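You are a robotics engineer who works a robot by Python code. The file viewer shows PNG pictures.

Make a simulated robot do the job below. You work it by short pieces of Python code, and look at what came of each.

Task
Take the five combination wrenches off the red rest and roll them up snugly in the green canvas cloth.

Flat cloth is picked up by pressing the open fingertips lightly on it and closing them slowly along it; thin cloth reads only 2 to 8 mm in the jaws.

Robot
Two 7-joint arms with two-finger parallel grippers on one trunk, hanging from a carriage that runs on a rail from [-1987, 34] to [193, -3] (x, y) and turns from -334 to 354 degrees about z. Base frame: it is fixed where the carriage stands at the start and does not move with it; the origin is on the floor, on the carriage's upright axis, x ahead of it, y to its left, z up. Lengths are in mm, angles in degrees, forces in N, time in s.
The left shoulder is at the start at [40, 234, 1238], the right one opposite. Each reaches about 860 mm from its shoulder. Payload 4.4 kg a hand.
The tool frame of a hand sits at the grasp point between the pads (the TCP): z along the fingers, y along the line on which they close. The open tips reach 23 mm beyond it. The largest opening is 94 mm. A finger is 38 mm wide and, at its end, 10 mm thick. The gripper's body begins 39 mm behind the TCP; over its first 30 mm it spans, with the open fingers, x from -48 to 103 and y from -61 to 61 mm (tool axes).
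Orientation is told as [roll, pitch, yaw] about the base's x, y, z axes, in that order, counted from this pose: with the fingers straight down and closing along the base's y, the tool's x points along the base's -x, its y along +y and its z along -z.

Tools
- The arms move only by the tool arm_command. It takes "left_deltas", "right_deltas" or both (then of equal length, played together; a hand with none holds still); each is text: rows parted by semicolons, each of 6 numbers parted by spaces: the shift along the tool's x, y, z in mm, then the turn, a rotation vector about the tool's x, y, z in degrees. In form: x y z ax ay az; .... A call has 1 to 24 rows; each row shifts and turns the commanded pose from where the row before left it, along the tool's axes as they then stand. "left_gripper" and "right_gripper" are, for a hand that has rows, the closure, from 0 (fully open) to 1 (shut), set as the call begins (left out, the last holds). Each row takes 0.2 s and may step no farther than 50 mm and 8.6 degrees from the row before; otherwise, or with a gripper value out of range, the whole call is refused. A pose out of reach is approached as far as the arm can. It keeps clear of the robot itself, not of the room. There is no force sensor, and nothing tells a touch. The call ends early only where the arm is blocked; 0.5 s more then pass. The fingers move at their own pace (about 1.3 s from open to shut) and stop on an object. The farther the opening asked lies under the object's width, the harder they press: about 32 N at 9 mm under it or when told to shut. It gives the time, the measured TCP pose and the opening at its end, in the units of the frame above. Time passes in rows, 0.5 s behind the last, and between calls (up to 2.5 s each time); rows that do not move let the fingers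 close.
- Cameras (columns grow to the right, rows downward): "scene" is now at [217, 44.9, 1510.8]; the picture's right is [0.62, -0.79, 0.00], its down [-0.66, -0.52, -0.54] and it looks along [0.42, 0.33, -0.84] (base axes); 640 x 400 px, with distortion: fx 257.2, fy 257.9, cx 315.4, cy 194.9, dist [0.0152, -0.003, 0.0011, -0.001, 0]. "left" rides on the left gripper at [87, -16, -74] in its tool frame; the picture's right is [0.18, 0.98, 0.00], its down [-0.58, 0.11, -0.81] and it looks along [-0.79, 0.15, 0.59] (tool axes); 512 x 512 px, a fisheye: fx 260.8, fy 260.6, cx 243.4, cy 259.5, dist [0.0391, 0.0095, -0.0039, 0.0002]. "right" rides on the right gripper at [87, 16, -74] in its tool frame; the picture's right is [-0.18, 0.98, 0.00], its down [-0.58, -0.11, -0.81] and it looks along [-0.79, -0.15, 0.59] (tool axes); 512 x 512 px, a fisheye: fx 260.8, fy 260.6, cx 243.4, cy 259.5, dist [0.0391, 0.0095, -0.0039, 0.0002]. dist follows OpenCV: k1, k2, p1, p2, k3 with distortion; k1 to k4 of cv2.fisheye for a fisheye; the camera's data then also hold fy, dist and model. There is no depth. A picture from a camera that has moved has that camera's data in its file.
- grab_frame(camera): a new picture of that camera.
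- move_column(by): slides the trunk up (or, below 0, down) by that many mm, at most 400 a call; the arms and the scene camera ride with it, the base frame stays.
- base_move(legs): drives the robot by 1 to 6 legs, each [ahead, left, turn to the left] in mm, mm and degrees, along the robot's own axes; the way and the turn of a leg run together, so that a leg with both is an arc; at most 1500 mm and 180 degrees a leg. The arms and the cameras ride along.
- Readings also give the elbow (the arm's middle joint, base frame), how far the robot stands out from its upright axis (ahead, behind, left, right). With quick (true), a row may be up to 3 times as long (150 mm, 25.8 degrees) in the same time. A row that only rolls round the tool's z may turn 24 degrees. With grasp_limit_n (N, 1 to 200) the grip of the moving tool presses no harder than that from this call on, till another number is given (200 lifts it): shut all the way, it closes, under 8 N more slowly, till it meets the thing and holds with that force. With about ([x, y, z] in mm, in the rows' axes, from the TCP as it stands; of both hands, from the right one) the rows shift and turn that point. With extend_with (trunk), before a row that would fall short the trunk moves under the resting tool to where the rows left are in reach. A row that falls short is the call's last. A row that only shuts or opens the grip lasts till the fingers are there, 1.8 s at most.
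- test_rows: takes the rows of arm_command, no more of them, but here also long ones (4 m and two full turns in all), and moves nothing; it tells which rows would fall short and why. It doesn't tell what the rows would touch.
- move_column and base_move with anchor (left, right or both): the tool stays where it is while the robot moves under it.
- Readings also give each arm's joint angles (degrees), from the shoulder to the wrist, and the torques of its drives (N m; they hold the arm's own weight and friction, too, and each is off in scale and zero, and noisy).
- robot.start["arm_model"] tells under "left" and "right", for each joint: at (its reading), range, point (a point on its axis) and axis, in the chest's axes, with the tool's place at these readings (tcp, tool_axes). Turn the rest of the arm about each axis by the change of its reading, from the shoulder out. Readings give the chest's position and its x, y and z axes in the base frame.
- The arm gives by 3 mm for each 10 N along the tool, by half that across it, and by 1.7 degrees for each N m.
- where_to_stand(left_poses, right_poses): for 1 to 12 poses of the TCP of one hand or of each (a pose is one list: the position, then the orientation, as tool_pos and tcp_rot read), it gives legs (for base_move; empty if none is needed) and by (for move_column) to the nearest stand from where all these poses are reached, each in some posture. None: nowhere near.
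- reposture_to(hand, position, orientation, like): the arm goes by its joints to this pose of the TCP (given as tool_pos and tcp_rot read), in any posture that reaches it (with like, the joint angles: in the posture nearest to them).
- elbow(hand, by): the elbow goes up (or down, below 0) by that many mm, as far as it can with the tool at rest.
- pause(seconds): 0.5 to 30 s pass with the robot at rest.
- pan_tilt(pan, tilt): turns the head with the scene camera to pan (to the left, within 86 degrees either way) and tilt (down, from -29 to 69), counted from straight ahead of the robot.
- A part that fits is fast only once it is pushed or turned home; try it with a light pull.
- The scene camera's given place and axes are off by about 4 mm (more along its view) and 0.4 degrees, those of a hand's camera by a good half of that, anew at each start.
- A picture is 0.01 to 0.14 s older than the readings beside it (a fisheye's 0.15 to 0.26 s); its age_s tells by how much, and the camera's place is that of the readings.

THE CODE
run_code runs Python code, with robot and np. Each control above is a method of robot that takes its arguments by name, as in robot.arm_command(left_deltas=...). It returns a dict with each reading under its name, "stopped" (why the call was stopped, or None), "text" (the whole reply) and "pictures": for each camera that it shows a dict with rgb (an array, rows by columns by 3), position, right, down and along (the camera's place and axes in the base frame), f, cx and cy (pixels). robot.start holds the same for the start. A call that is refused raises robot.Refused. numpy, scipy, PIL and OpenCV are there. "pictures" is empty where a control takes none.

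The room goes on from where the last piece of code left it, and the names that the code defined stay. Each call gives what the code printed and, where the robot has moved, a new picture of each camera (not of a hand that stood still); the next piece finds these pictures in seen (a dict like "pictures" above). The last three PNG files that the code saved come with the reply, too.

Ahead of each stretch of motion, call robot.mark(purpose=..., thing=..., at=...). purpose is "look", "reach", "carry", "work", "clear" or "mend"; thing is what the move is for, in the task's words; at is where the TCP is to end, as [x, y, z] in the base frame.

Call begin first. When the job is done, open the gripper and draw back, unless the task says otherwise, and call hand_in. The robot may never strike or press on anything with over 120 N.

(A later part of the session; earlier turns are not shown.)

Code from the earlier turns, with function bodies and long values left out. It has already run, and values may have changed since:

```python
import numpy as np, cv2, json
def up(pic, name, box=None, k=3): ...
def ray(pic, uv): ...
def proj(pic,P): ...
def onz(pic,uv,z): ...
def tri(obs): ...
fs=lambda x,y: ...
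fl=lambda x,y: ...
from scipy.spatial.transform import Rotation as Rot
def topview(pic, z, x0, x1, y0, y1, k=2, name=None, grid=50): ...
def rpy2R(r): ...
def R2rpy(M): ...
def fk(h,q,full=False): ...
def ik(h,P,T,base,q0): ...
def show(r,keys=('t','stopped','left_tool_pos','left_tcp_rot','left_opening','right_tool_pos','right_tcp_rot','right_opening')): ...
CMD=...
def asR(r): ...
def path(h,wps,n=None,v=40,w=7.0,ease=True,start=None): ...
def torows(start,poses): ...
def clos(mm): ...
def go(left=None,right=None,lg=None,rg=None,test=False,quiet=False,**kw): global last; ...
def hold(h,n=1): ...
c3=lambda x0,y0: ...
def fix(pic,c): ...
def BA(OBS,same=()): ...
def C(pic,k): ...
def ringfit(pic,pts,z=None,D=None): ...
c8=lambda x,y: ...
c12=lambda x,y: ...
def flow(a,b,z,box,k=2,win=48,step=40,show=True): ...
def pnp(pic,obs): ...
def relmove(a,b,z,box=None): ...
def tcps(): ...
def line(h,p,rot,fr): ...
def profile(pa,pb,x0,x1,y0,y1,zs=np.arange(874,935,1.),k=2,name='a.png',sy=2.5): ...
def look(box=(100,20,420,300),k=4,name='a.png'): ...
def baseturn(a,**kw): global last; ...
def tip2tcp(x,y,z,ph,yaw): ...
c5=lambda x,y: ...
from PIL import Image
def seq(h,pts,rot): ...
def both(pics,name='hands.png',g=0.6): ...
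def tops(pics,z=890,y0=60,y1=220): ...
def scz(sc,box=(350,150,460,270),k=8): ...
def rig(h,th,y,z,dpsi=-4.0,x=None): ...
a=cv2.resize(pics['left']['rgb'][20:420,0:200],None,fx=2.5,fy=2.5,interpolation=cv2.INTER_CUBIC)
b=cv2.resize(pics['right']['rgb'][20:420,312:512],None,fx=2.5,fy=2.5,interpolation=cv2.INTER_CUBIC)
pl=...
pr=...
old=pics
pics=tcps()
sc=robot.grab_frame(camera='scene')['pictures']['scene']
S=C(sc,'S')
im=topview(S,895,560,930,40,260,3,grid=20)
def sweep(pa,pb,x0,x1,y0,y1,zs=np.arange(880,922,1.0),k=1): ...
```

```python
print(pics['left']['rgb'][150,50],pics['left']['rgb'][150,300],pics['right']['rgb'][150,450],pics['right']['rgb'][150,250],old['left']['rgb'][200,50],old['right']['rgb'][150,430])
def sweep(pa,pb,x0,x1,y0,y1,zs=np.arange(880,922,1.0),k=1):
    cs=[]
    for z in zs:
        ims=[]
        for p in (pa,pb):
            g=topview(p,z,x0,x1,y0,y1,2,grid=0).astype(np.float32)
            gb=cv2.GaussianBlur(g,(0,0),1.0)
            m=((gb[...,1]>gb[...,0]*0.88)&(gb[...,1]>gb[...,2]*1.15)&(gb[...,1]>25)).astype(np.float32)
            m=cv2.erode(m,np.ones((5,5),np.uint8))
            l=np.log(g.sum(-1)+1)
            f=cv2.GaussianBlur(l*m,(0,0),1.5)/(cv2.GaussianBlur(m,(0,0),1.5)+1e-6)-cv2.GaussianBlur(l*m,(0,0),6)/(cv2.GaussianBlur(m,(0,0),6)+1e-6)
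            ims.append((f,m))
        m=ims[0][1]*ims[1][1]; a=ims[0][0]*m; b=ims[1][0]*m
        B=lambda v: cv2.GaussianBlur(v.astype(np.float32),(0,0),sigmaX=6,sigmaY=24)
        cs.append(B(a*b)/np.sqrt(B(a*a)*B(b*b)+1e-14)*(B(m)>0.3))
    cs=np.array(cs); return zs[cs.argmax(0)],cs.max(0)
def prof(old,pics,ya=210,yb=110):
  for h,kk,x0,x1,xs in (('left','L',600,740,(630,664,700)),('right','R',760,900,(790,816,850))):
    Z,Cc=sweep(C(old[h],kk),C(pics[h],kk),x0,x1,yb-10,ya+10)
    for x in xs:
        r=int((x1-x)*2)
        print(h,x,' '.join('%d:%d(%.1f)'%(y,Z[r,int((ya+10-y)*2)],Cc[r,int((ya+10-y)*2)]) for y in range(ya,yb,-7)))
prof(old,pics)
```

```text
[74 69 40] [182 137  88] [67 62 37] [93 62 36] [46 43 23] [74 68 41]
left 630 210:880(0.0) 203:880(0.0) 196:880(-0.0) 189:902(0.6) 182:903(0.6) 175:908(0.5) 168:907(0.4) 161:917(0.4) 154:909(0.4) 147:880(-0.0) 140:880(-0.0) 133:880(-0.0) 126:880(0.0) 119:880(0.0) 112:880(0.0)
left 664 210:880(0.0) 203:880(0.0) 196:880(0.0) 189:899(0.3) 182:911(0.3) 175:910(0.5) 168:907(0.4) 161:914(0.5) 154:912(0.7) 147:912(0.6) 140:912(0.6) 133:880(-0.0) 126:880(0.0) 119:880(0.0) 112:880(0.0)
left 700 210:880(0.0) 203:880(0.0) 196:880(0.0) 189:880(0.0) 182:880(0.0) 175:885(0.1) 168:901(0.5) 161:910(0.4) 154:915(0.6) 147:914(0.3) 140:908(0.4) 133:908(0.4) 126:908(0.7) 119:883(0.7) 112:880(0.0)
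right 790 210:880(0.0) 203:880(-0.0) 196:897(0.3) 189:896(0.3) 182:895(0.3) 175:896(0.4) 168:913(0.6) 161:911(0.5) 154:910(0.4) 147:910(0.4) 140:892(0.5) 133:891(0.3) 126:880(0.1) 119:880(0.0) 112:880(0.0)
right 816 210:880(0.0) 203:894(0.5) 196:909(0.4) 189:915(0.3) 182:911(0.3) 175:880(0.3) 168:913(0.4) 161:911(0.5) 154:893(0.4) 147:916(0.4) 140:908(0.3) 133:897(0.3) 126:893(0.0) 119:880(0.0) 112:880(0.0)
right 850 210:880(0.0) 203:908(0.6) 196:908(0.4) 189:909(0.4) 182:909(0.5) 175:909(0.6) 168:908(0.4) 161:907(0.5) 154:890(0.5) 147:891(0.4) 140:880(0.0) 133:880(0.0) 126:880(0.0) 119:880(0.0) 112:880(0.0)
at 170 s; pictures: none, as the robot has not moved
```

```python
robot.mark(purpose='work',thing='outer turn of the green canvas cloth',at=[664,182,933])
lp=[(208,892),(202,884.5),(194,882.8),(187,884),(183,890),(180,898),(177,906),(171,911),(160,912),(148,912),(137,911.5),(130,910)]
rp=[(220,891),(215,884),(208,882.3),(200,883.5),(195,889),(192,897),(189,905),(183,910),(173,911),(161,911),(150,910.5),(143,909)]
pl=[(np.array([661+(208-y)*0.05,y+52,z+23.]),rpy2R([0,0,4])) for (y,z) in lp]
pr=[(np.array([813+(220-y)*0.05,y+52,z+23.]),rpy2R([0,0,185])) for (y,z) in rp]
go(pl,pr)
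old=pics
pics=tcps(); tops(pics,900,70,240); both(pics)
sc=robot.grab_frame(camera='scene')['pictures']['scene']; scz(sc,(340,140,460,265),8)
```

```text
t 172.7 n 12 left pos [665.1, 181.7, 933.1] rot [0.1, 0.2, 3.9] open 83.5 err [ 0.2 -0.3  0.1] q [73.0, 3.0, -90.0, 78.0, 74.0, -86.0, 49.0] tq [21.89, -2.5, 8.57, 1.16, -0.09, -0.3, 0.23]
t 172.7 n 12 right pos [818.6, 198.4, 933.9] rot [0.0, -0.1, -175.3] open 83.7 err [1.7 3.4 1.9] q [76.0, 22.0, -88.0, 64.0, 79.0, -82.0, -112.0] tq [25.64, 1.77, 8.84, 1.11, 0.12, 0.02, 0.22]
left cam TCP [664.7 180.6 933.7] cmd [664.9 182.  933. ]
right cam TCP [817.  197.  933.1] cmd [816.9 195.  932. ]
at 173 s; pictures: scene, right, left, top.png, hands.png, scene.png
```

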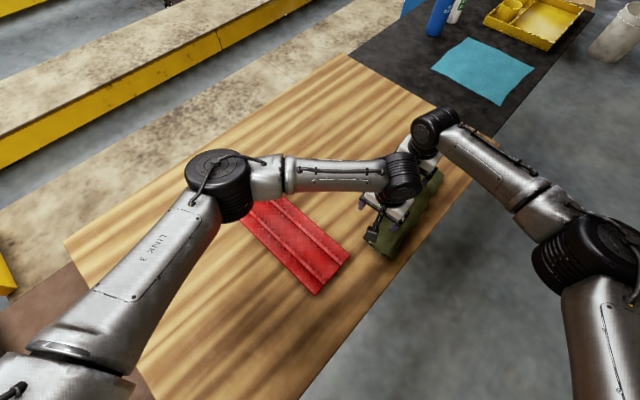

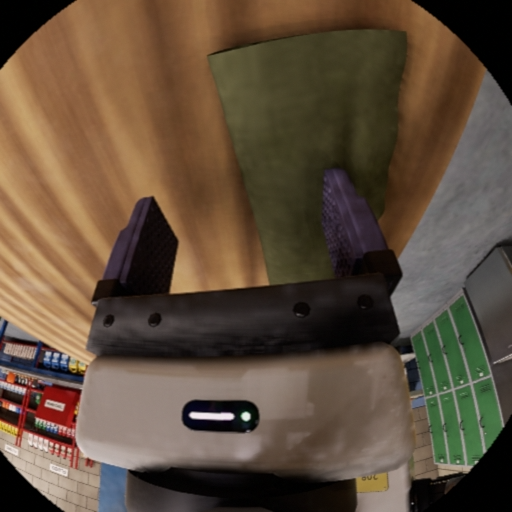

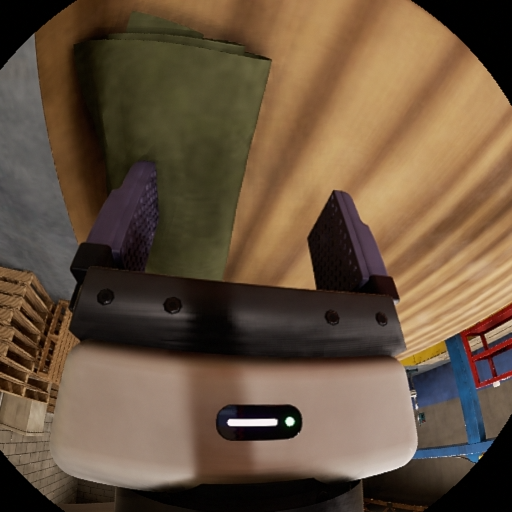

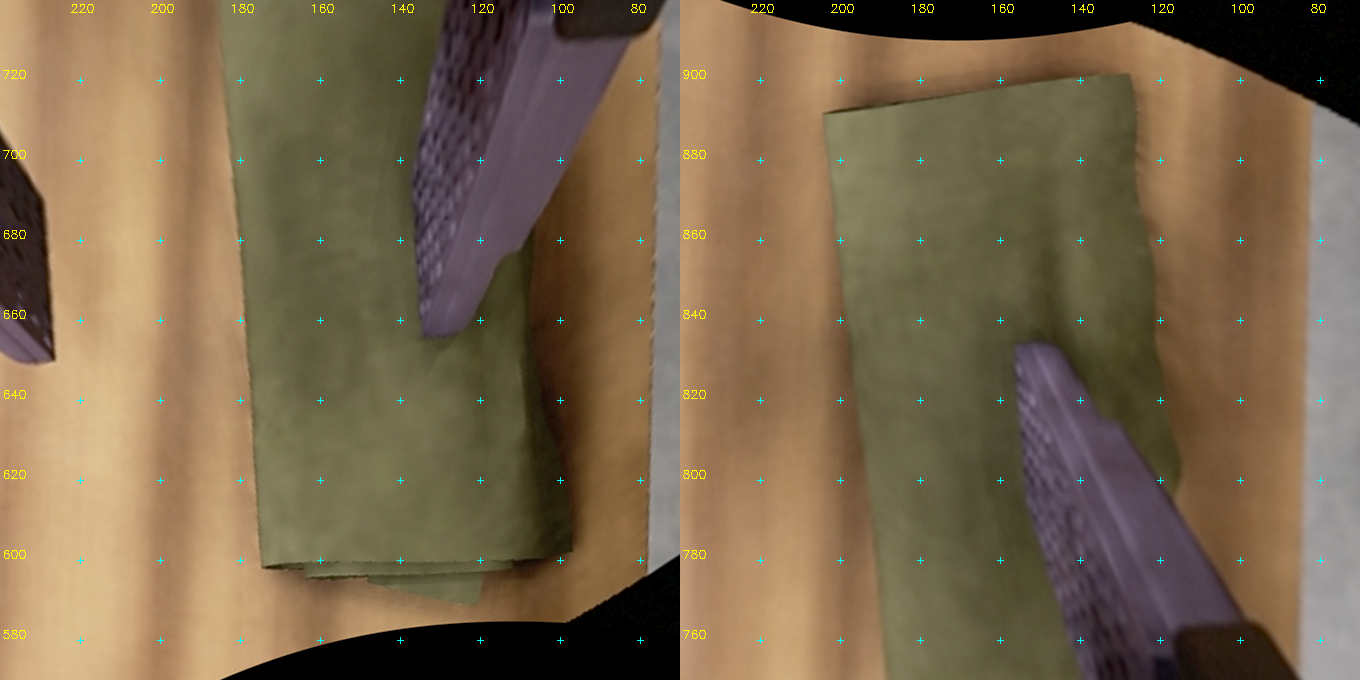

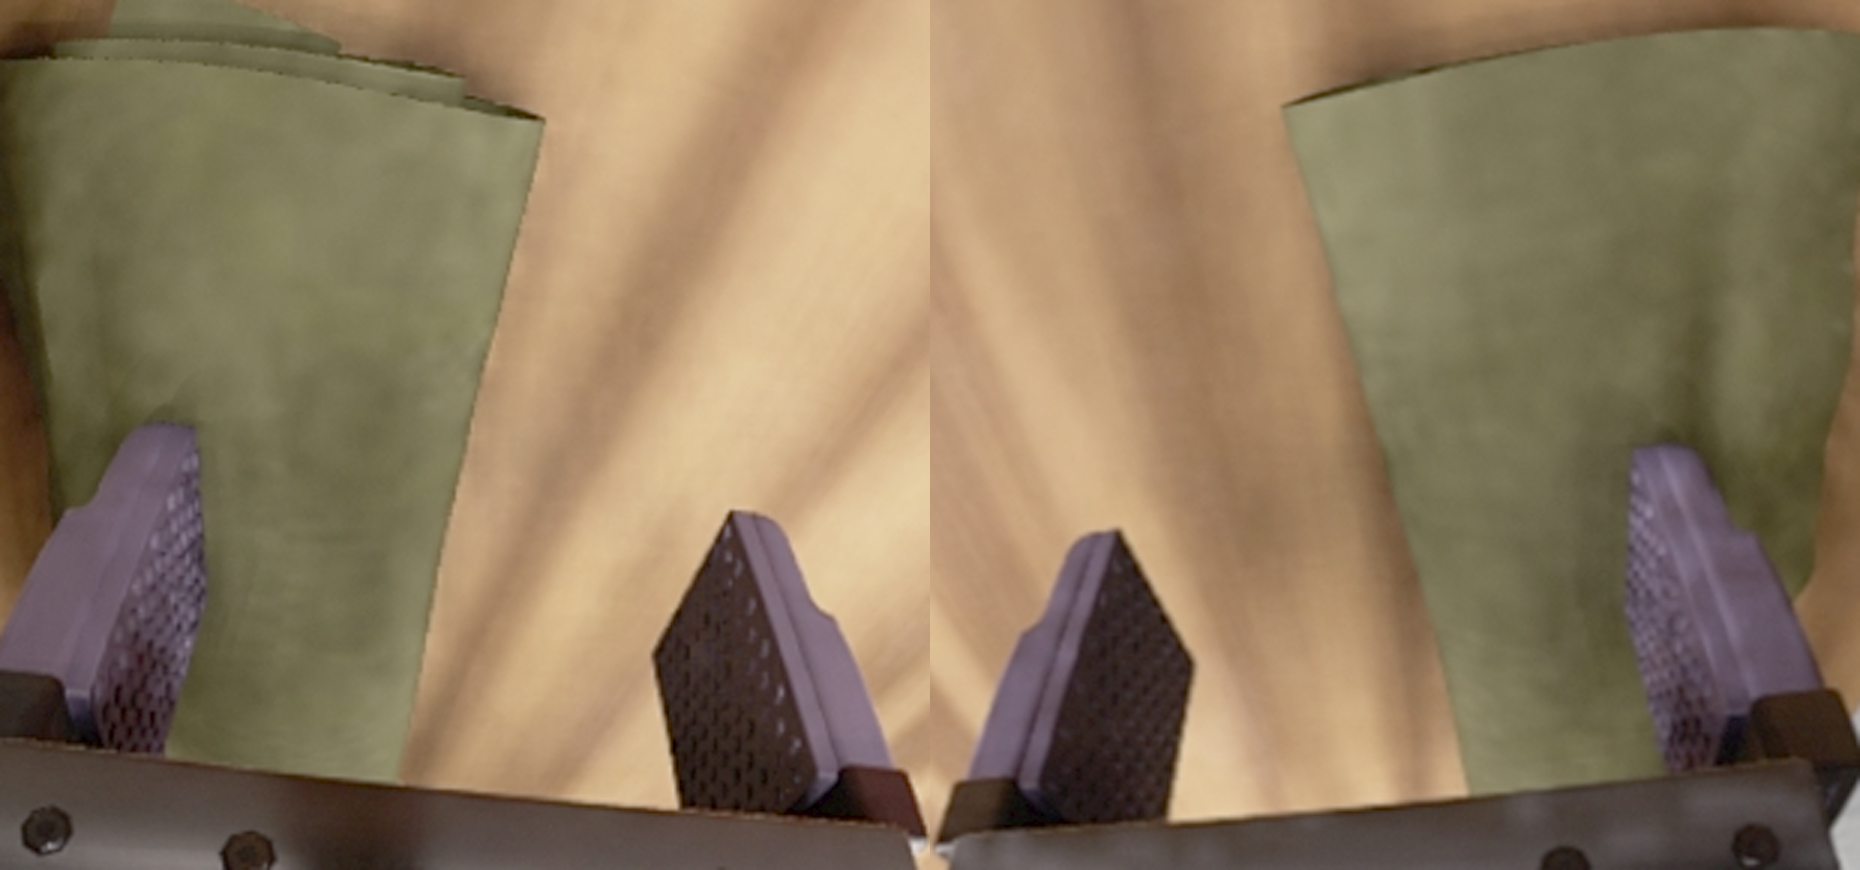

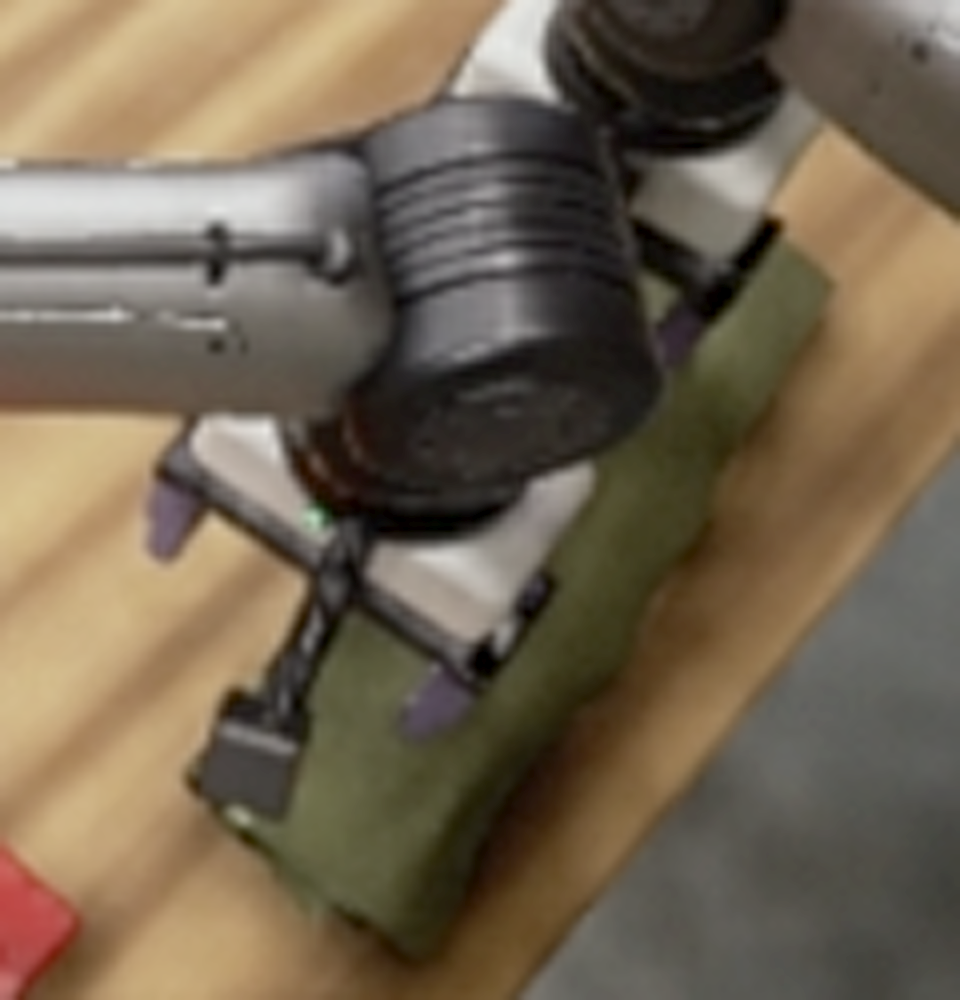

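```python
robot.mark(purpose='work',thing='free end of the green canvas cloth',at=[666,154,914])
lp=[(138,908),(134,907),(128,906.3),(121,905.5),(115,903.5),(112,898),(112,891.5)]
rp=[(151,906.5),(147,905),(141,904.5),(133,904),(126,902),(123,896.5),(123,890)]
pl=[(np.array([665+(140-y)*0.05,y+42,z+23.]),rpy2R([0,0,4])) for (y,z) in lp]
pr=[(np.array([817+(153-y)*0.05,y+42,z+23.]),rpy2R([0,0,185])) for (y,z) in rp]
go(pl,pr)
pics=tcps(); tops(pics,890,60,230); both(pics)
```

```text
t 174.5 n 7 left pos [667.0, 153.4, 915.1] rot [0.1, 0.2, 3.9] open 83.5 err [ 0.6 -0.6  0.6] q [71.0, -1.0, -91.0, 75.0, 72.0, -85.0, 50.0] tq [21.91, -2.93, 8.49, 1.49, -0.04, -0.21, 0.19]
t 174.5 n 7 right pos [818.7, 165.6, 915.2] rot [0.0, -0.1, -175.3] open 83.7 err [0.2 0.6 2.2] q [74.0, 26.0, -88.0, 68.0, 78.0, -80.0, -111.0] tq [25.54, 1.68, 8.74, 1.09, 0.07, 0.1, 0.07]
left cam TCP [667.7 151.8 914. ] cmd [666.4 154.  914.5]
right cam TCP [818.3 165.6 914.7] cmd [818.5 165.  913. ]
at 175 s; pictures: scene, right, left, top.png, hands.png
```

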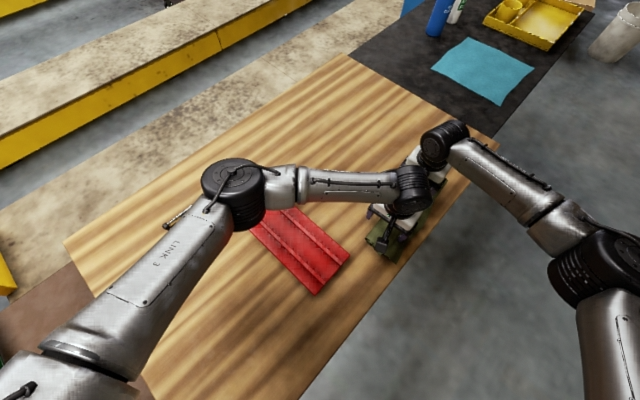

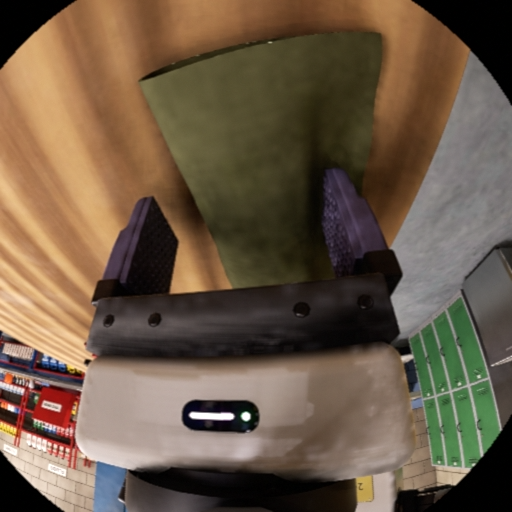

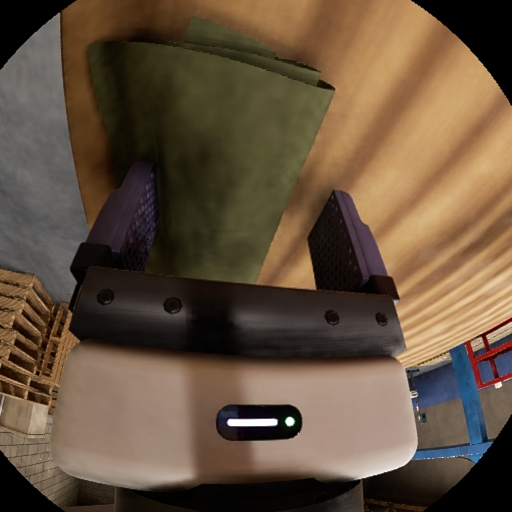

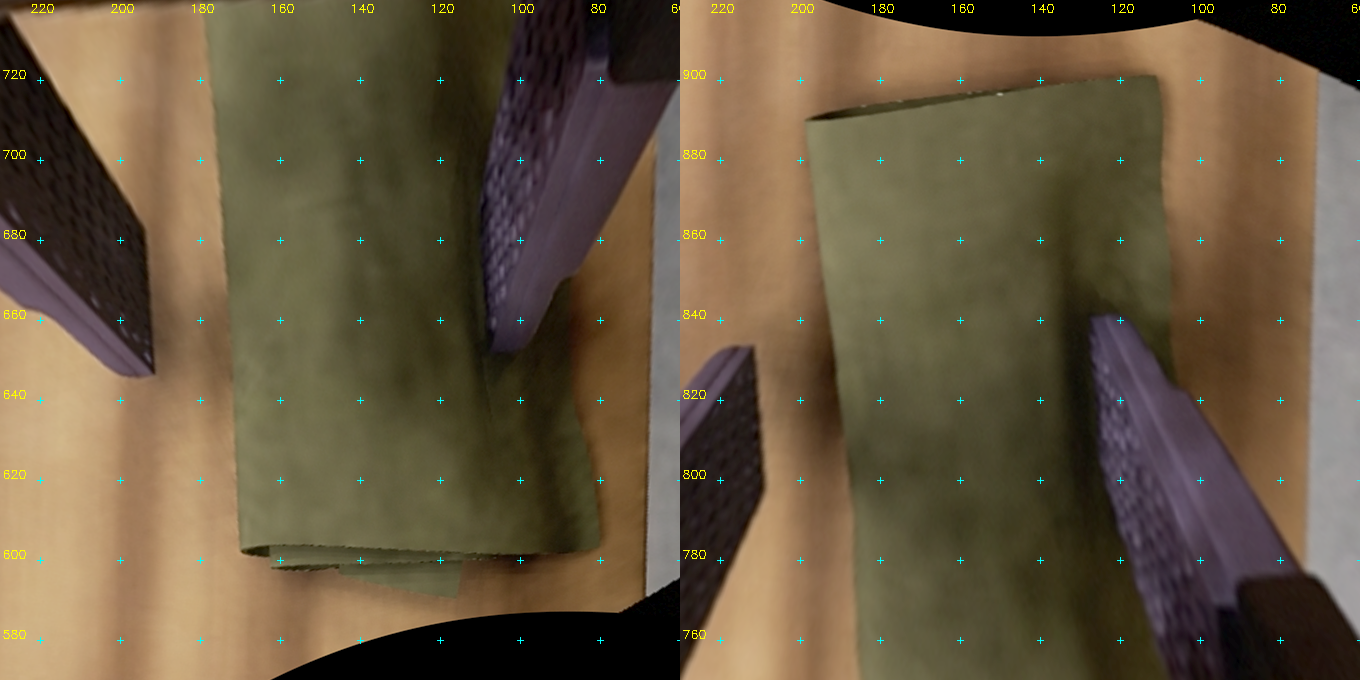

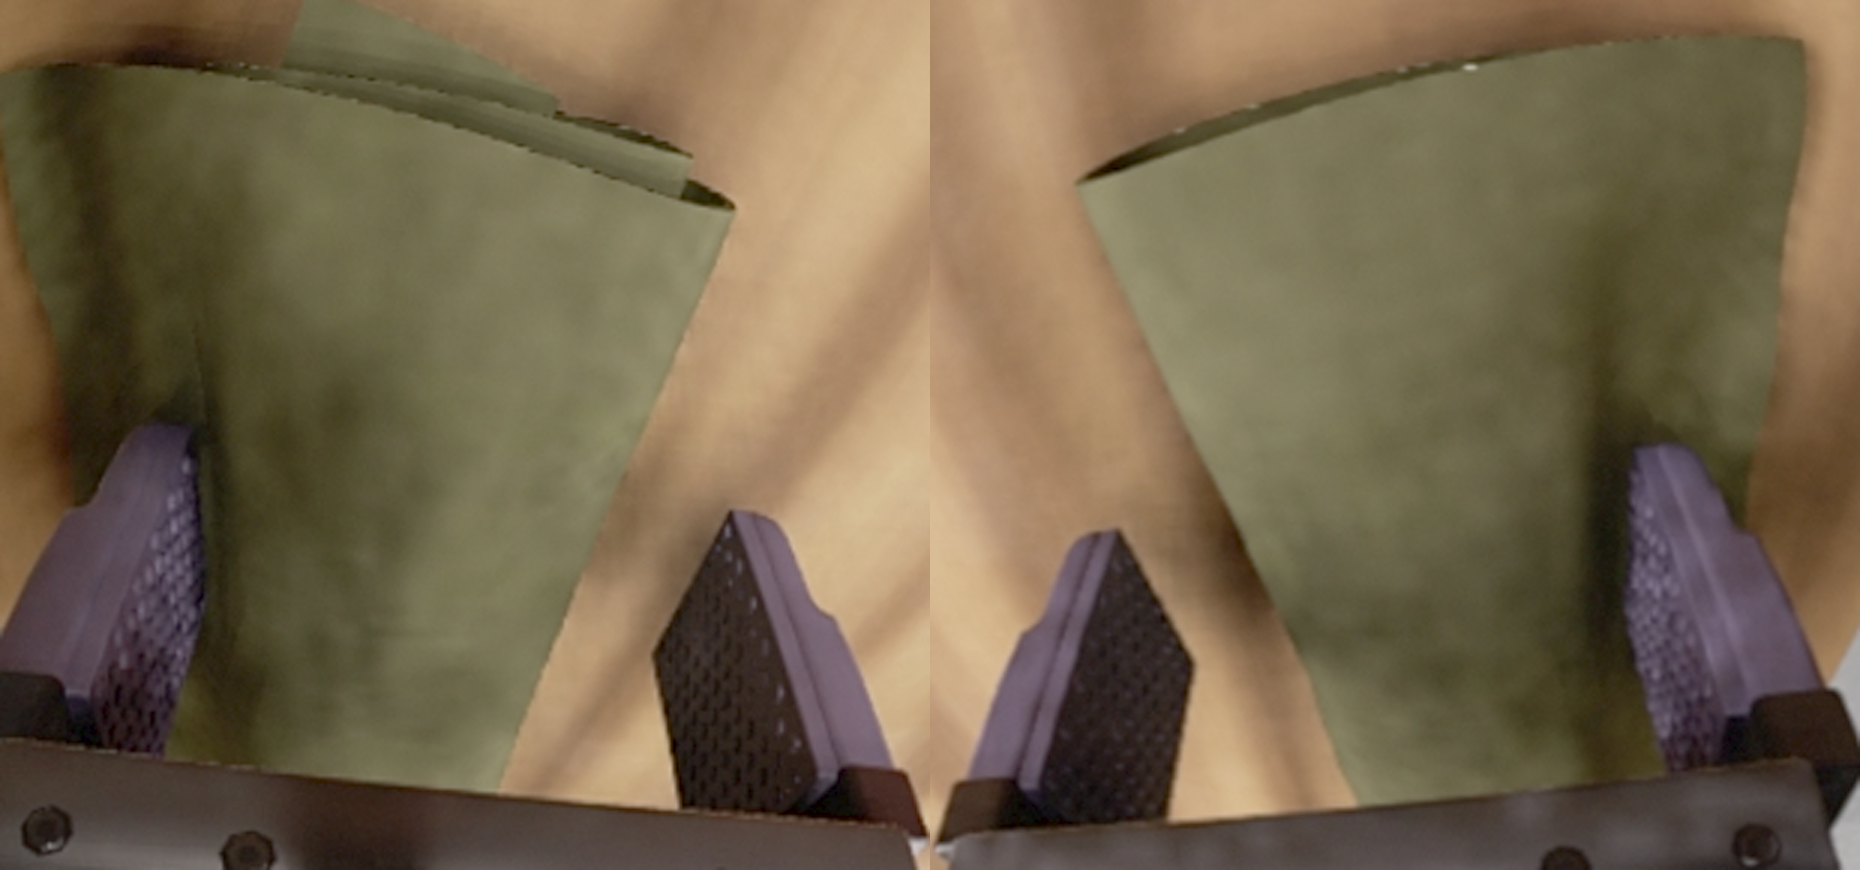

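```python
robot.mark(purpose='work',thing='free end of the green canvas cloth',at=[667,148,904])
pl=seq('left',[[666.4,154,910],[666.4,153.5,906],[666.5,152.5,904.2],[666.6,150.5,904.2],[666.7,148.5,904.2]],[0,0,4])
pr=seq('right',[[818.5,165,908.5],[818.5,164.5,904.5],[818.6,163.5,902.6],[818.7,161.5,902.6],[818.8,159.5,902.6]],[0,0,185])
go(pl,pr)
pics=tcps(); tops(pics,890,60,230); Image.open('top.png').save('top0.png')
robot.mark(purpose='reach',thing='rolled green canvas cloth',at=[667,140,905])
fr=[0.1,0.3,0.5,0.7,0.9,1,1,1,1,1]
go(line('left',[667.2,140,905],[0,0,4],fr),line('right',[819.4,151,903.6],[0,0,185],fr),lg=1.0,rg=1.0,grasp_limit_n=18)
r=robot.pause(seconds=1.0); print(r['t'],r['left_opening'],r['right_opening'])
pics=tcps(); tops(pics,890,60,230); both(pics)
```

```text
t 175.9 n 5 left pos [667.6, 148.1, 904.8] rot [-0.1, 0.0, 4.1] open 83.2 err [ 0.9 -0.4  0.6] q [70.0, -2.0, -91.0, 74.0, 71.0, -84.0, 50.0] tq [18.85, -3.86, 6.85, 1.44, 0.01, -0.05, 0.08]
t 175.9 n 5 right pos [820.3, 162.9, 904.8] rot [0.1, 0.0, -175.3] open 83.6 err [1.5 3.4 2.2] q [73.0, 26.0, -88.0, 68.0, 78.0, -79.0, -112.0] tq [23.11, 2.2, 7.92, 1.49, 0.08, 0.23, 0.11]
left cam TCP [667.7 147.3 904.7] cmd [666.7 148.5 904.2]
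right cam TCP [820.2 162.  905.1] cmd [818.8 159.5 902.6]
t 180.9 n 10 left pos [669.1, 141.3, 906.0] rot [-0.1, -0.1, 3.9] open 26.4 err [1.9 1.3 1. ] q [70.0, -2.0, -91.0, 74.0, 71.0, -84.0, 51.0] tq [18.61, -3.88, 6.4, 1.13, 0.08, -0.09, 0.25]
t 180.9 n 10 right pos [821.5, 153.0, 907.0] rot [-0.3, 0.0, -175.2] open 29.5 err [2.1 2.  3.4] q [73.0, 28.0, -88.0, 70.0, 78.0, -79.0, -112.0] tq [22.94, 2.78, 7.83, 0.74, -0.11, -0.12, 0.18]
181.9 26.4 29.5
left cam TCP [667.5 139.9 906.3] cmd [667.2 140.  905. ]
right cam TCP [819.9 151.4 906.3] cmd [819.4 151.  903.6]
at 182 s; pictures: scene, right, left, top0.png, top.png, hands.png
```

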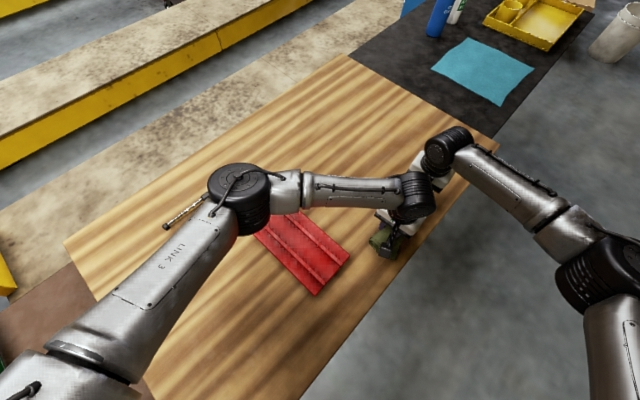

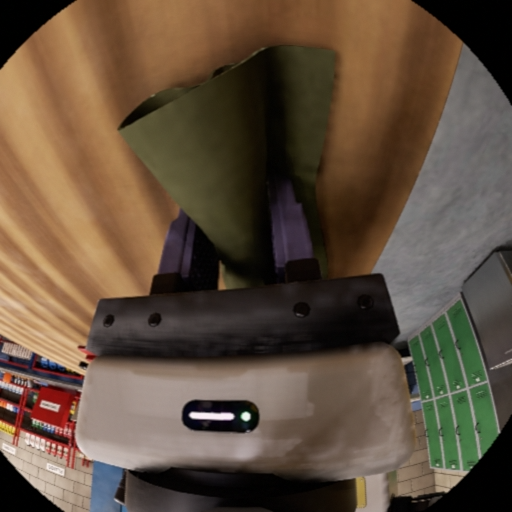

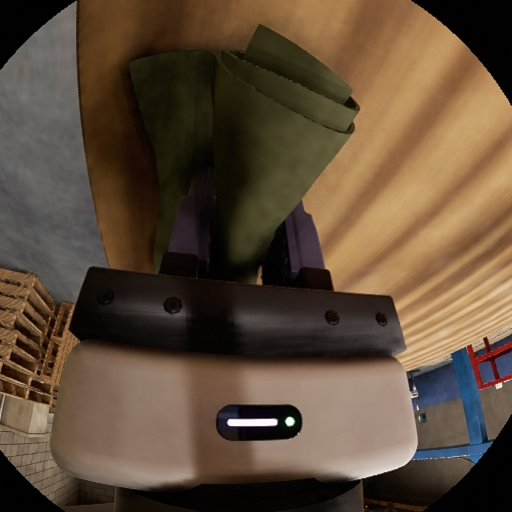

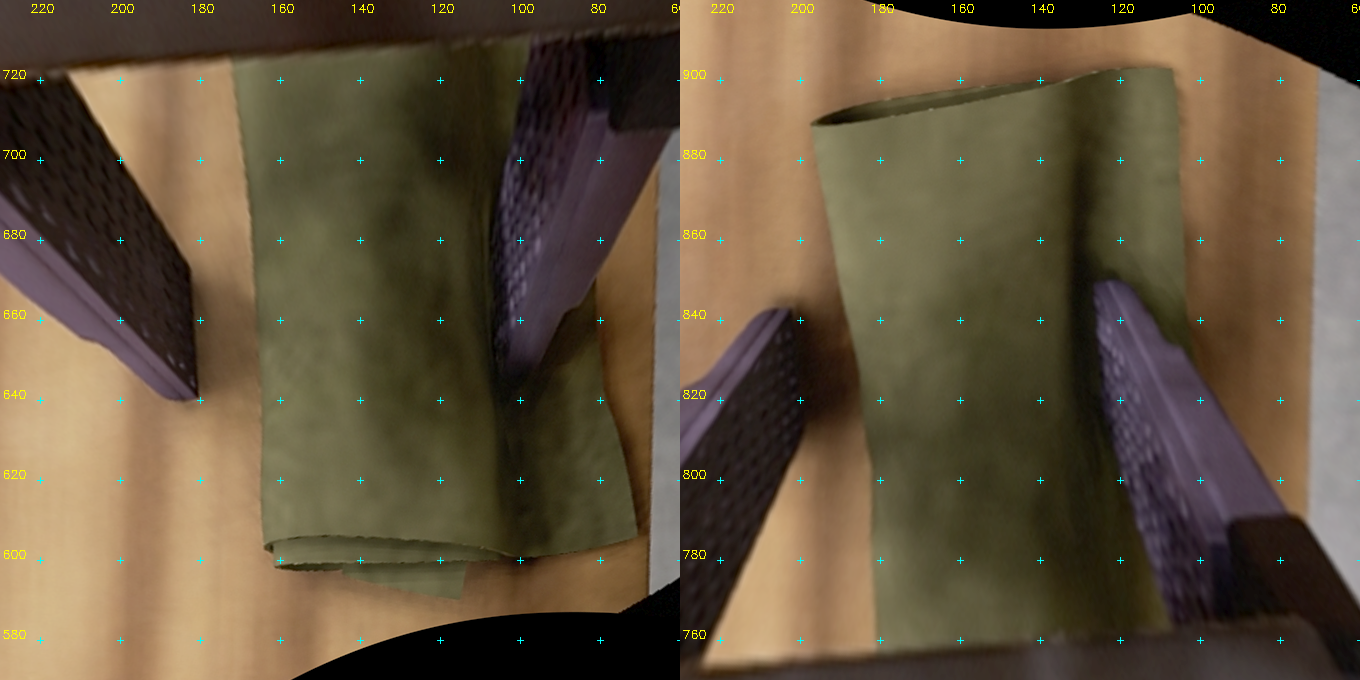

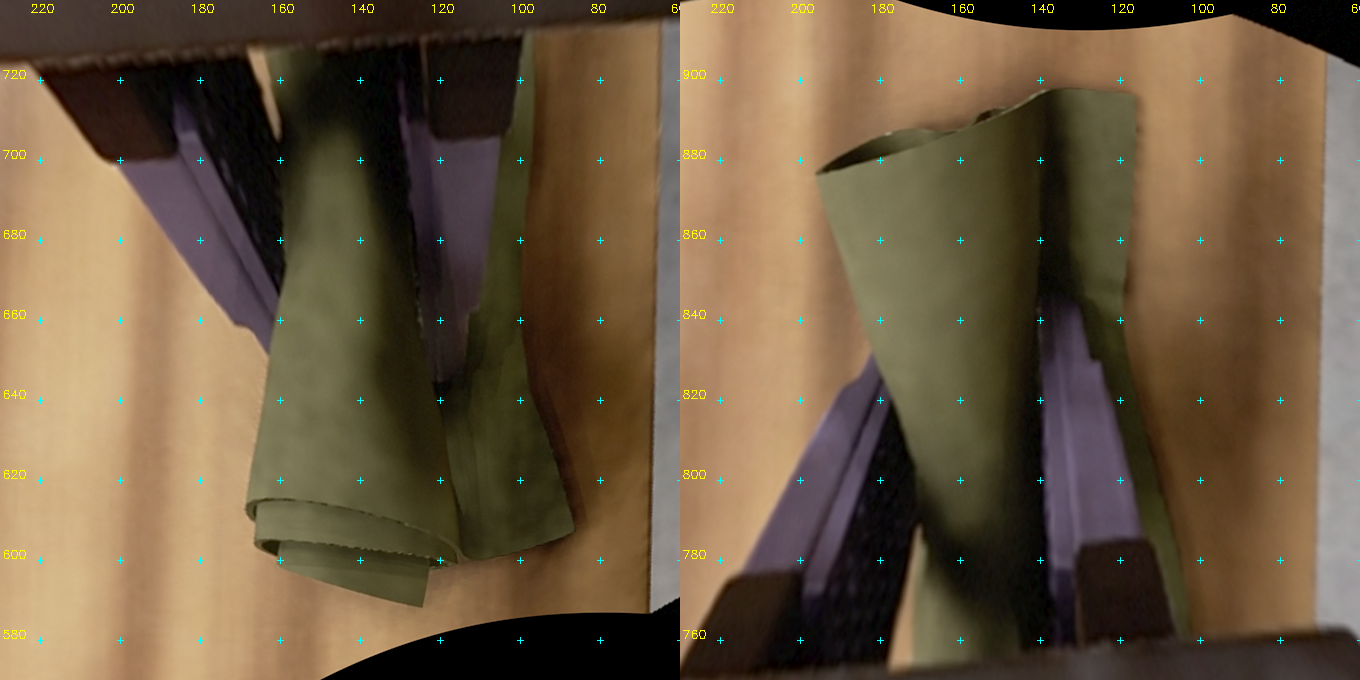

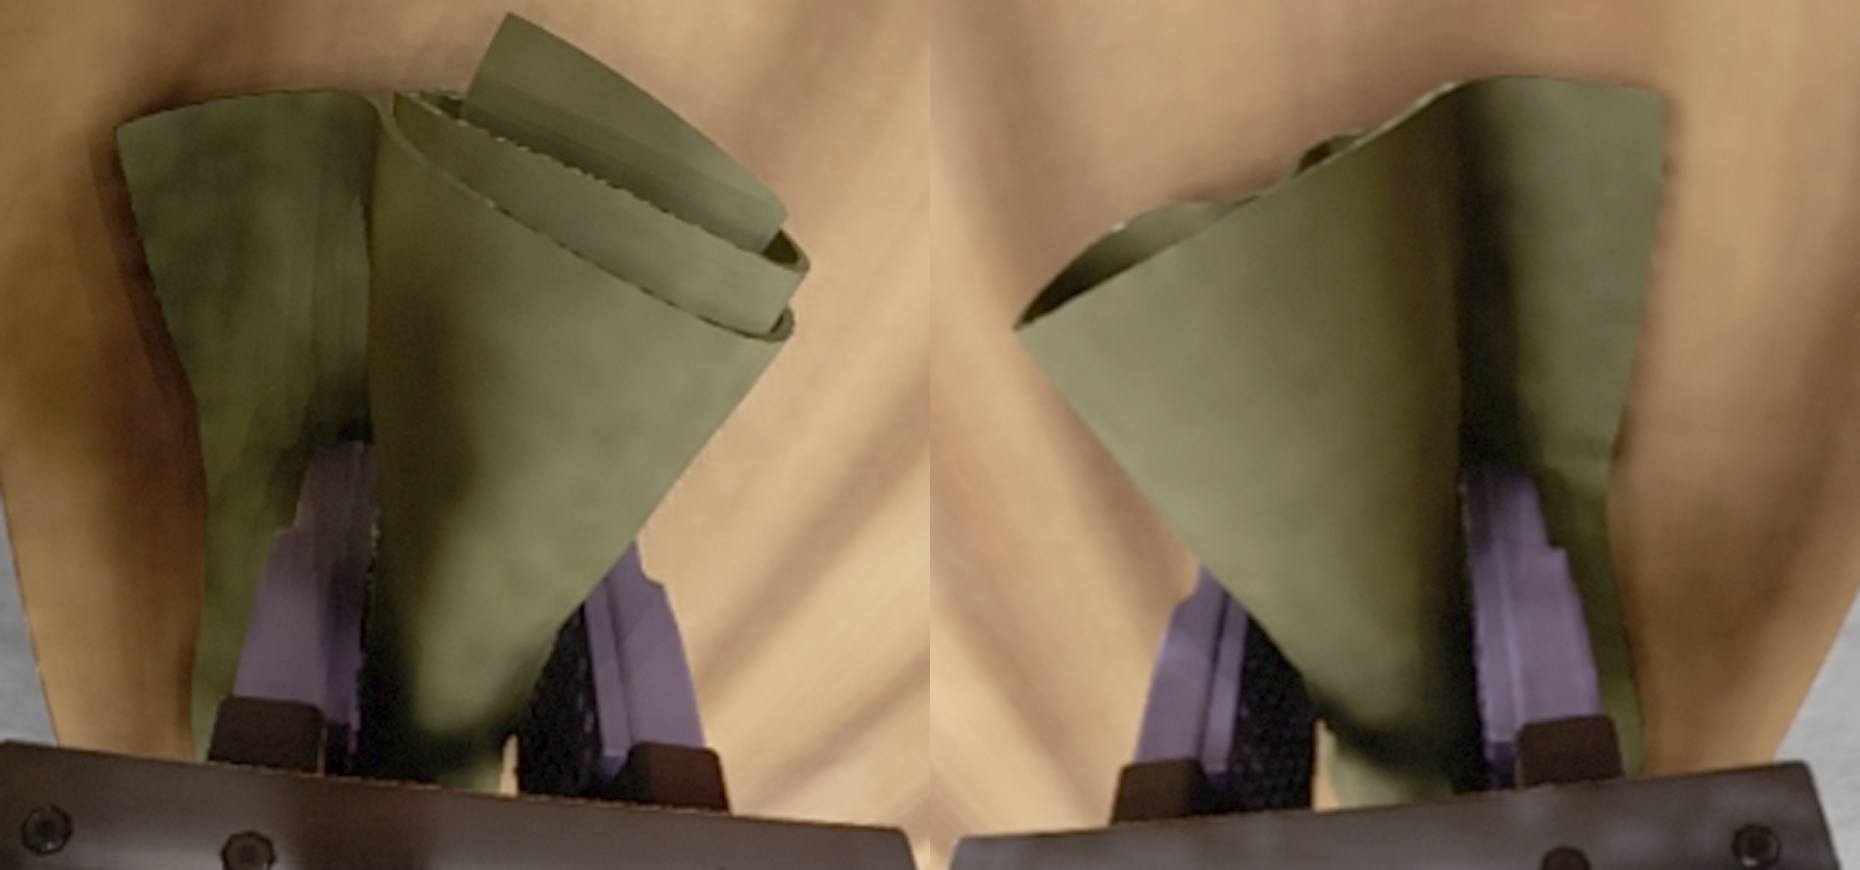

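```python
G={h:(CMD[h][0].copy(),CMD[h][1].copy()) for h in CMD}
M0=(G['left'][0]+G['right'][0])/2
def rig(h,th,y,z,dpsi=-4.0,x=None):
    ax=np.array([np.cos(np.radians(4.4)),np.sin(np.radians(4.4)),0])
    Q=Rot.from_euler('z',dpsi,degrees=True).as_matrix()@Rot.from_rotvec(ax*np.radians(th)).as_matrix()
    M=np.array([M0[0] if x is None else x,y,z-0.7])
    return (M+Q@(G[h][0]-M0),Q@G[h][1])
print(M0)
robot.mark(purpose='carry',thing='rolled green canvas cloth',at=[667,195,906])
wp=[(0,145.6,908,0),(0,146,914,0),(1,148,921,0),(2,151,925,0)]
go([rig('left',*w) for w in wp],[rig('right',*w) for w in wp])
pics=tcps(); both(pics)
```

```text
[743.30011937 145.49991816 904.30036357]
t 183.8 n 4 left pos [667.9, 144.5, 925.3] rot [2.3, 0.2, 3.8] open 21.3 err [ 0.7 -1.   0.3] q [73.0, -2.0, -92.0, 75.0, 72.0, -86.0, 52.0] tq [22.48, -3.59, 8.74, 1.1, -0.15, -0.33, 0.06]
t 183.8 n 4 right pos [819.2, 159.2, 925.2] rot [-2.3, 0.0, -175.0] open 22.9 err [-0.2  2.7  1.6] q [74.0, 29.0, -87.0, 71.0, 79.0, -79.0, -112.0] tq [24.21, 2.7, 9.17, 1.7, 0.08, 0.24, 0.14]
left cam TCP [667.9 144.1 926.1] cmd [667.2 145.5 925. ]
right cam TCP [818.4 156.  925.2] cmd [819.4 156.5 923.6]
at 184 s; pictures: scene, right, left, hands.png
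```

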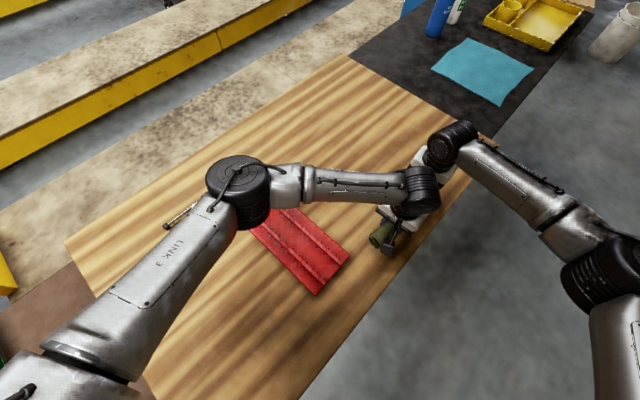

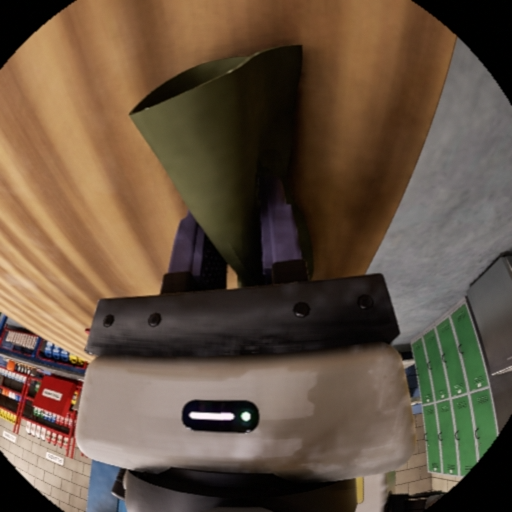

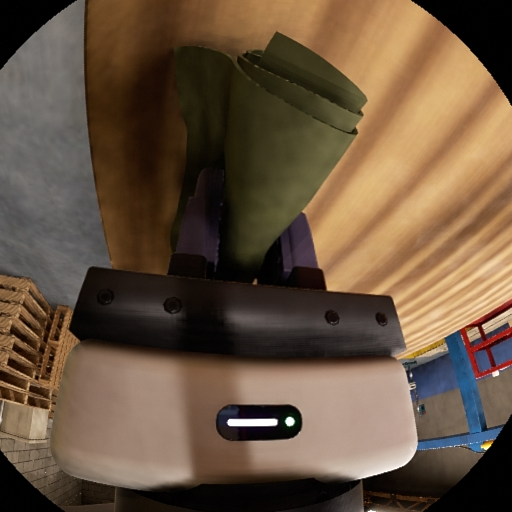

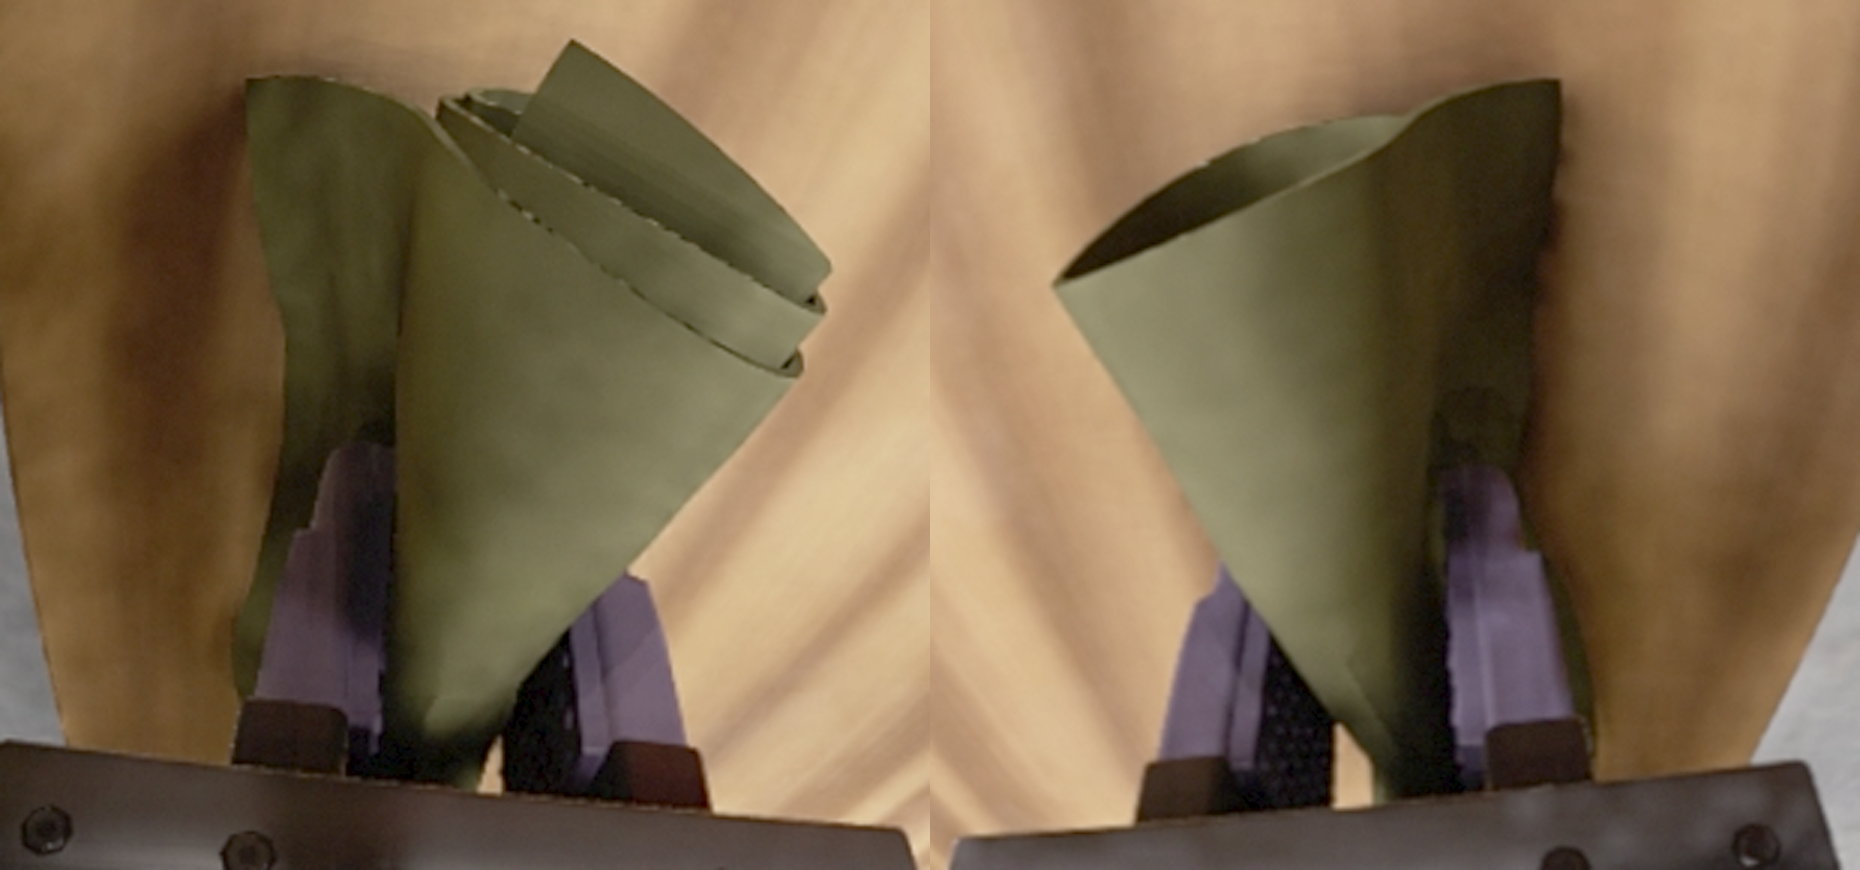

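```python
wp=[(20,190,943,-2),(44,235,948,-3.5)]
P={h:path(h,[rig(h,*w) for w in wp],n=11) for h in G}
go(P['left'],P['right'],test=True)
go(P['left'],P['right'])
pics=tcps(); both(pics)
sc=robot.grab_frame(camera='scene')['pictures']['scene']; scz(sc,(320,140,450,270),7)
```

```text
11 every row is in reach
t 186.9 n 11 left pos [667.3, 233.6, 949.9] rot [43.9, 0.1, 0.6] open 18.9 err [0.3 0.  1.9] q [82.0, -7.0, -109.0, 72.0, 61.0, -105.0, 52.0] tq [22.75, -2.46, 8.06, -0.87, -0.54, -0.69, 0.04]
t 186.9 n 11 right pos [819.3, 238.2, 947.4] rot [-44.3, 0.7, -178.9] open 15.4 err [-0.3  1.8  0.9] q [62.0, 30.0, -70.0, 74.0, 85.0, -47.0, -119.0] tq [24.95, 1.79, 9.69, 3.56, 0.46, 1.01, 0.28]
left cam TCP [666.2 234.8 951.7] cmd [667.  233.6 948. ]
right cam TCP [819.1 236.4 948.2] cmd [819.6 236.4 946.5]
at 187 s; pictures: scene, right, left, hands.png, scene.png
```

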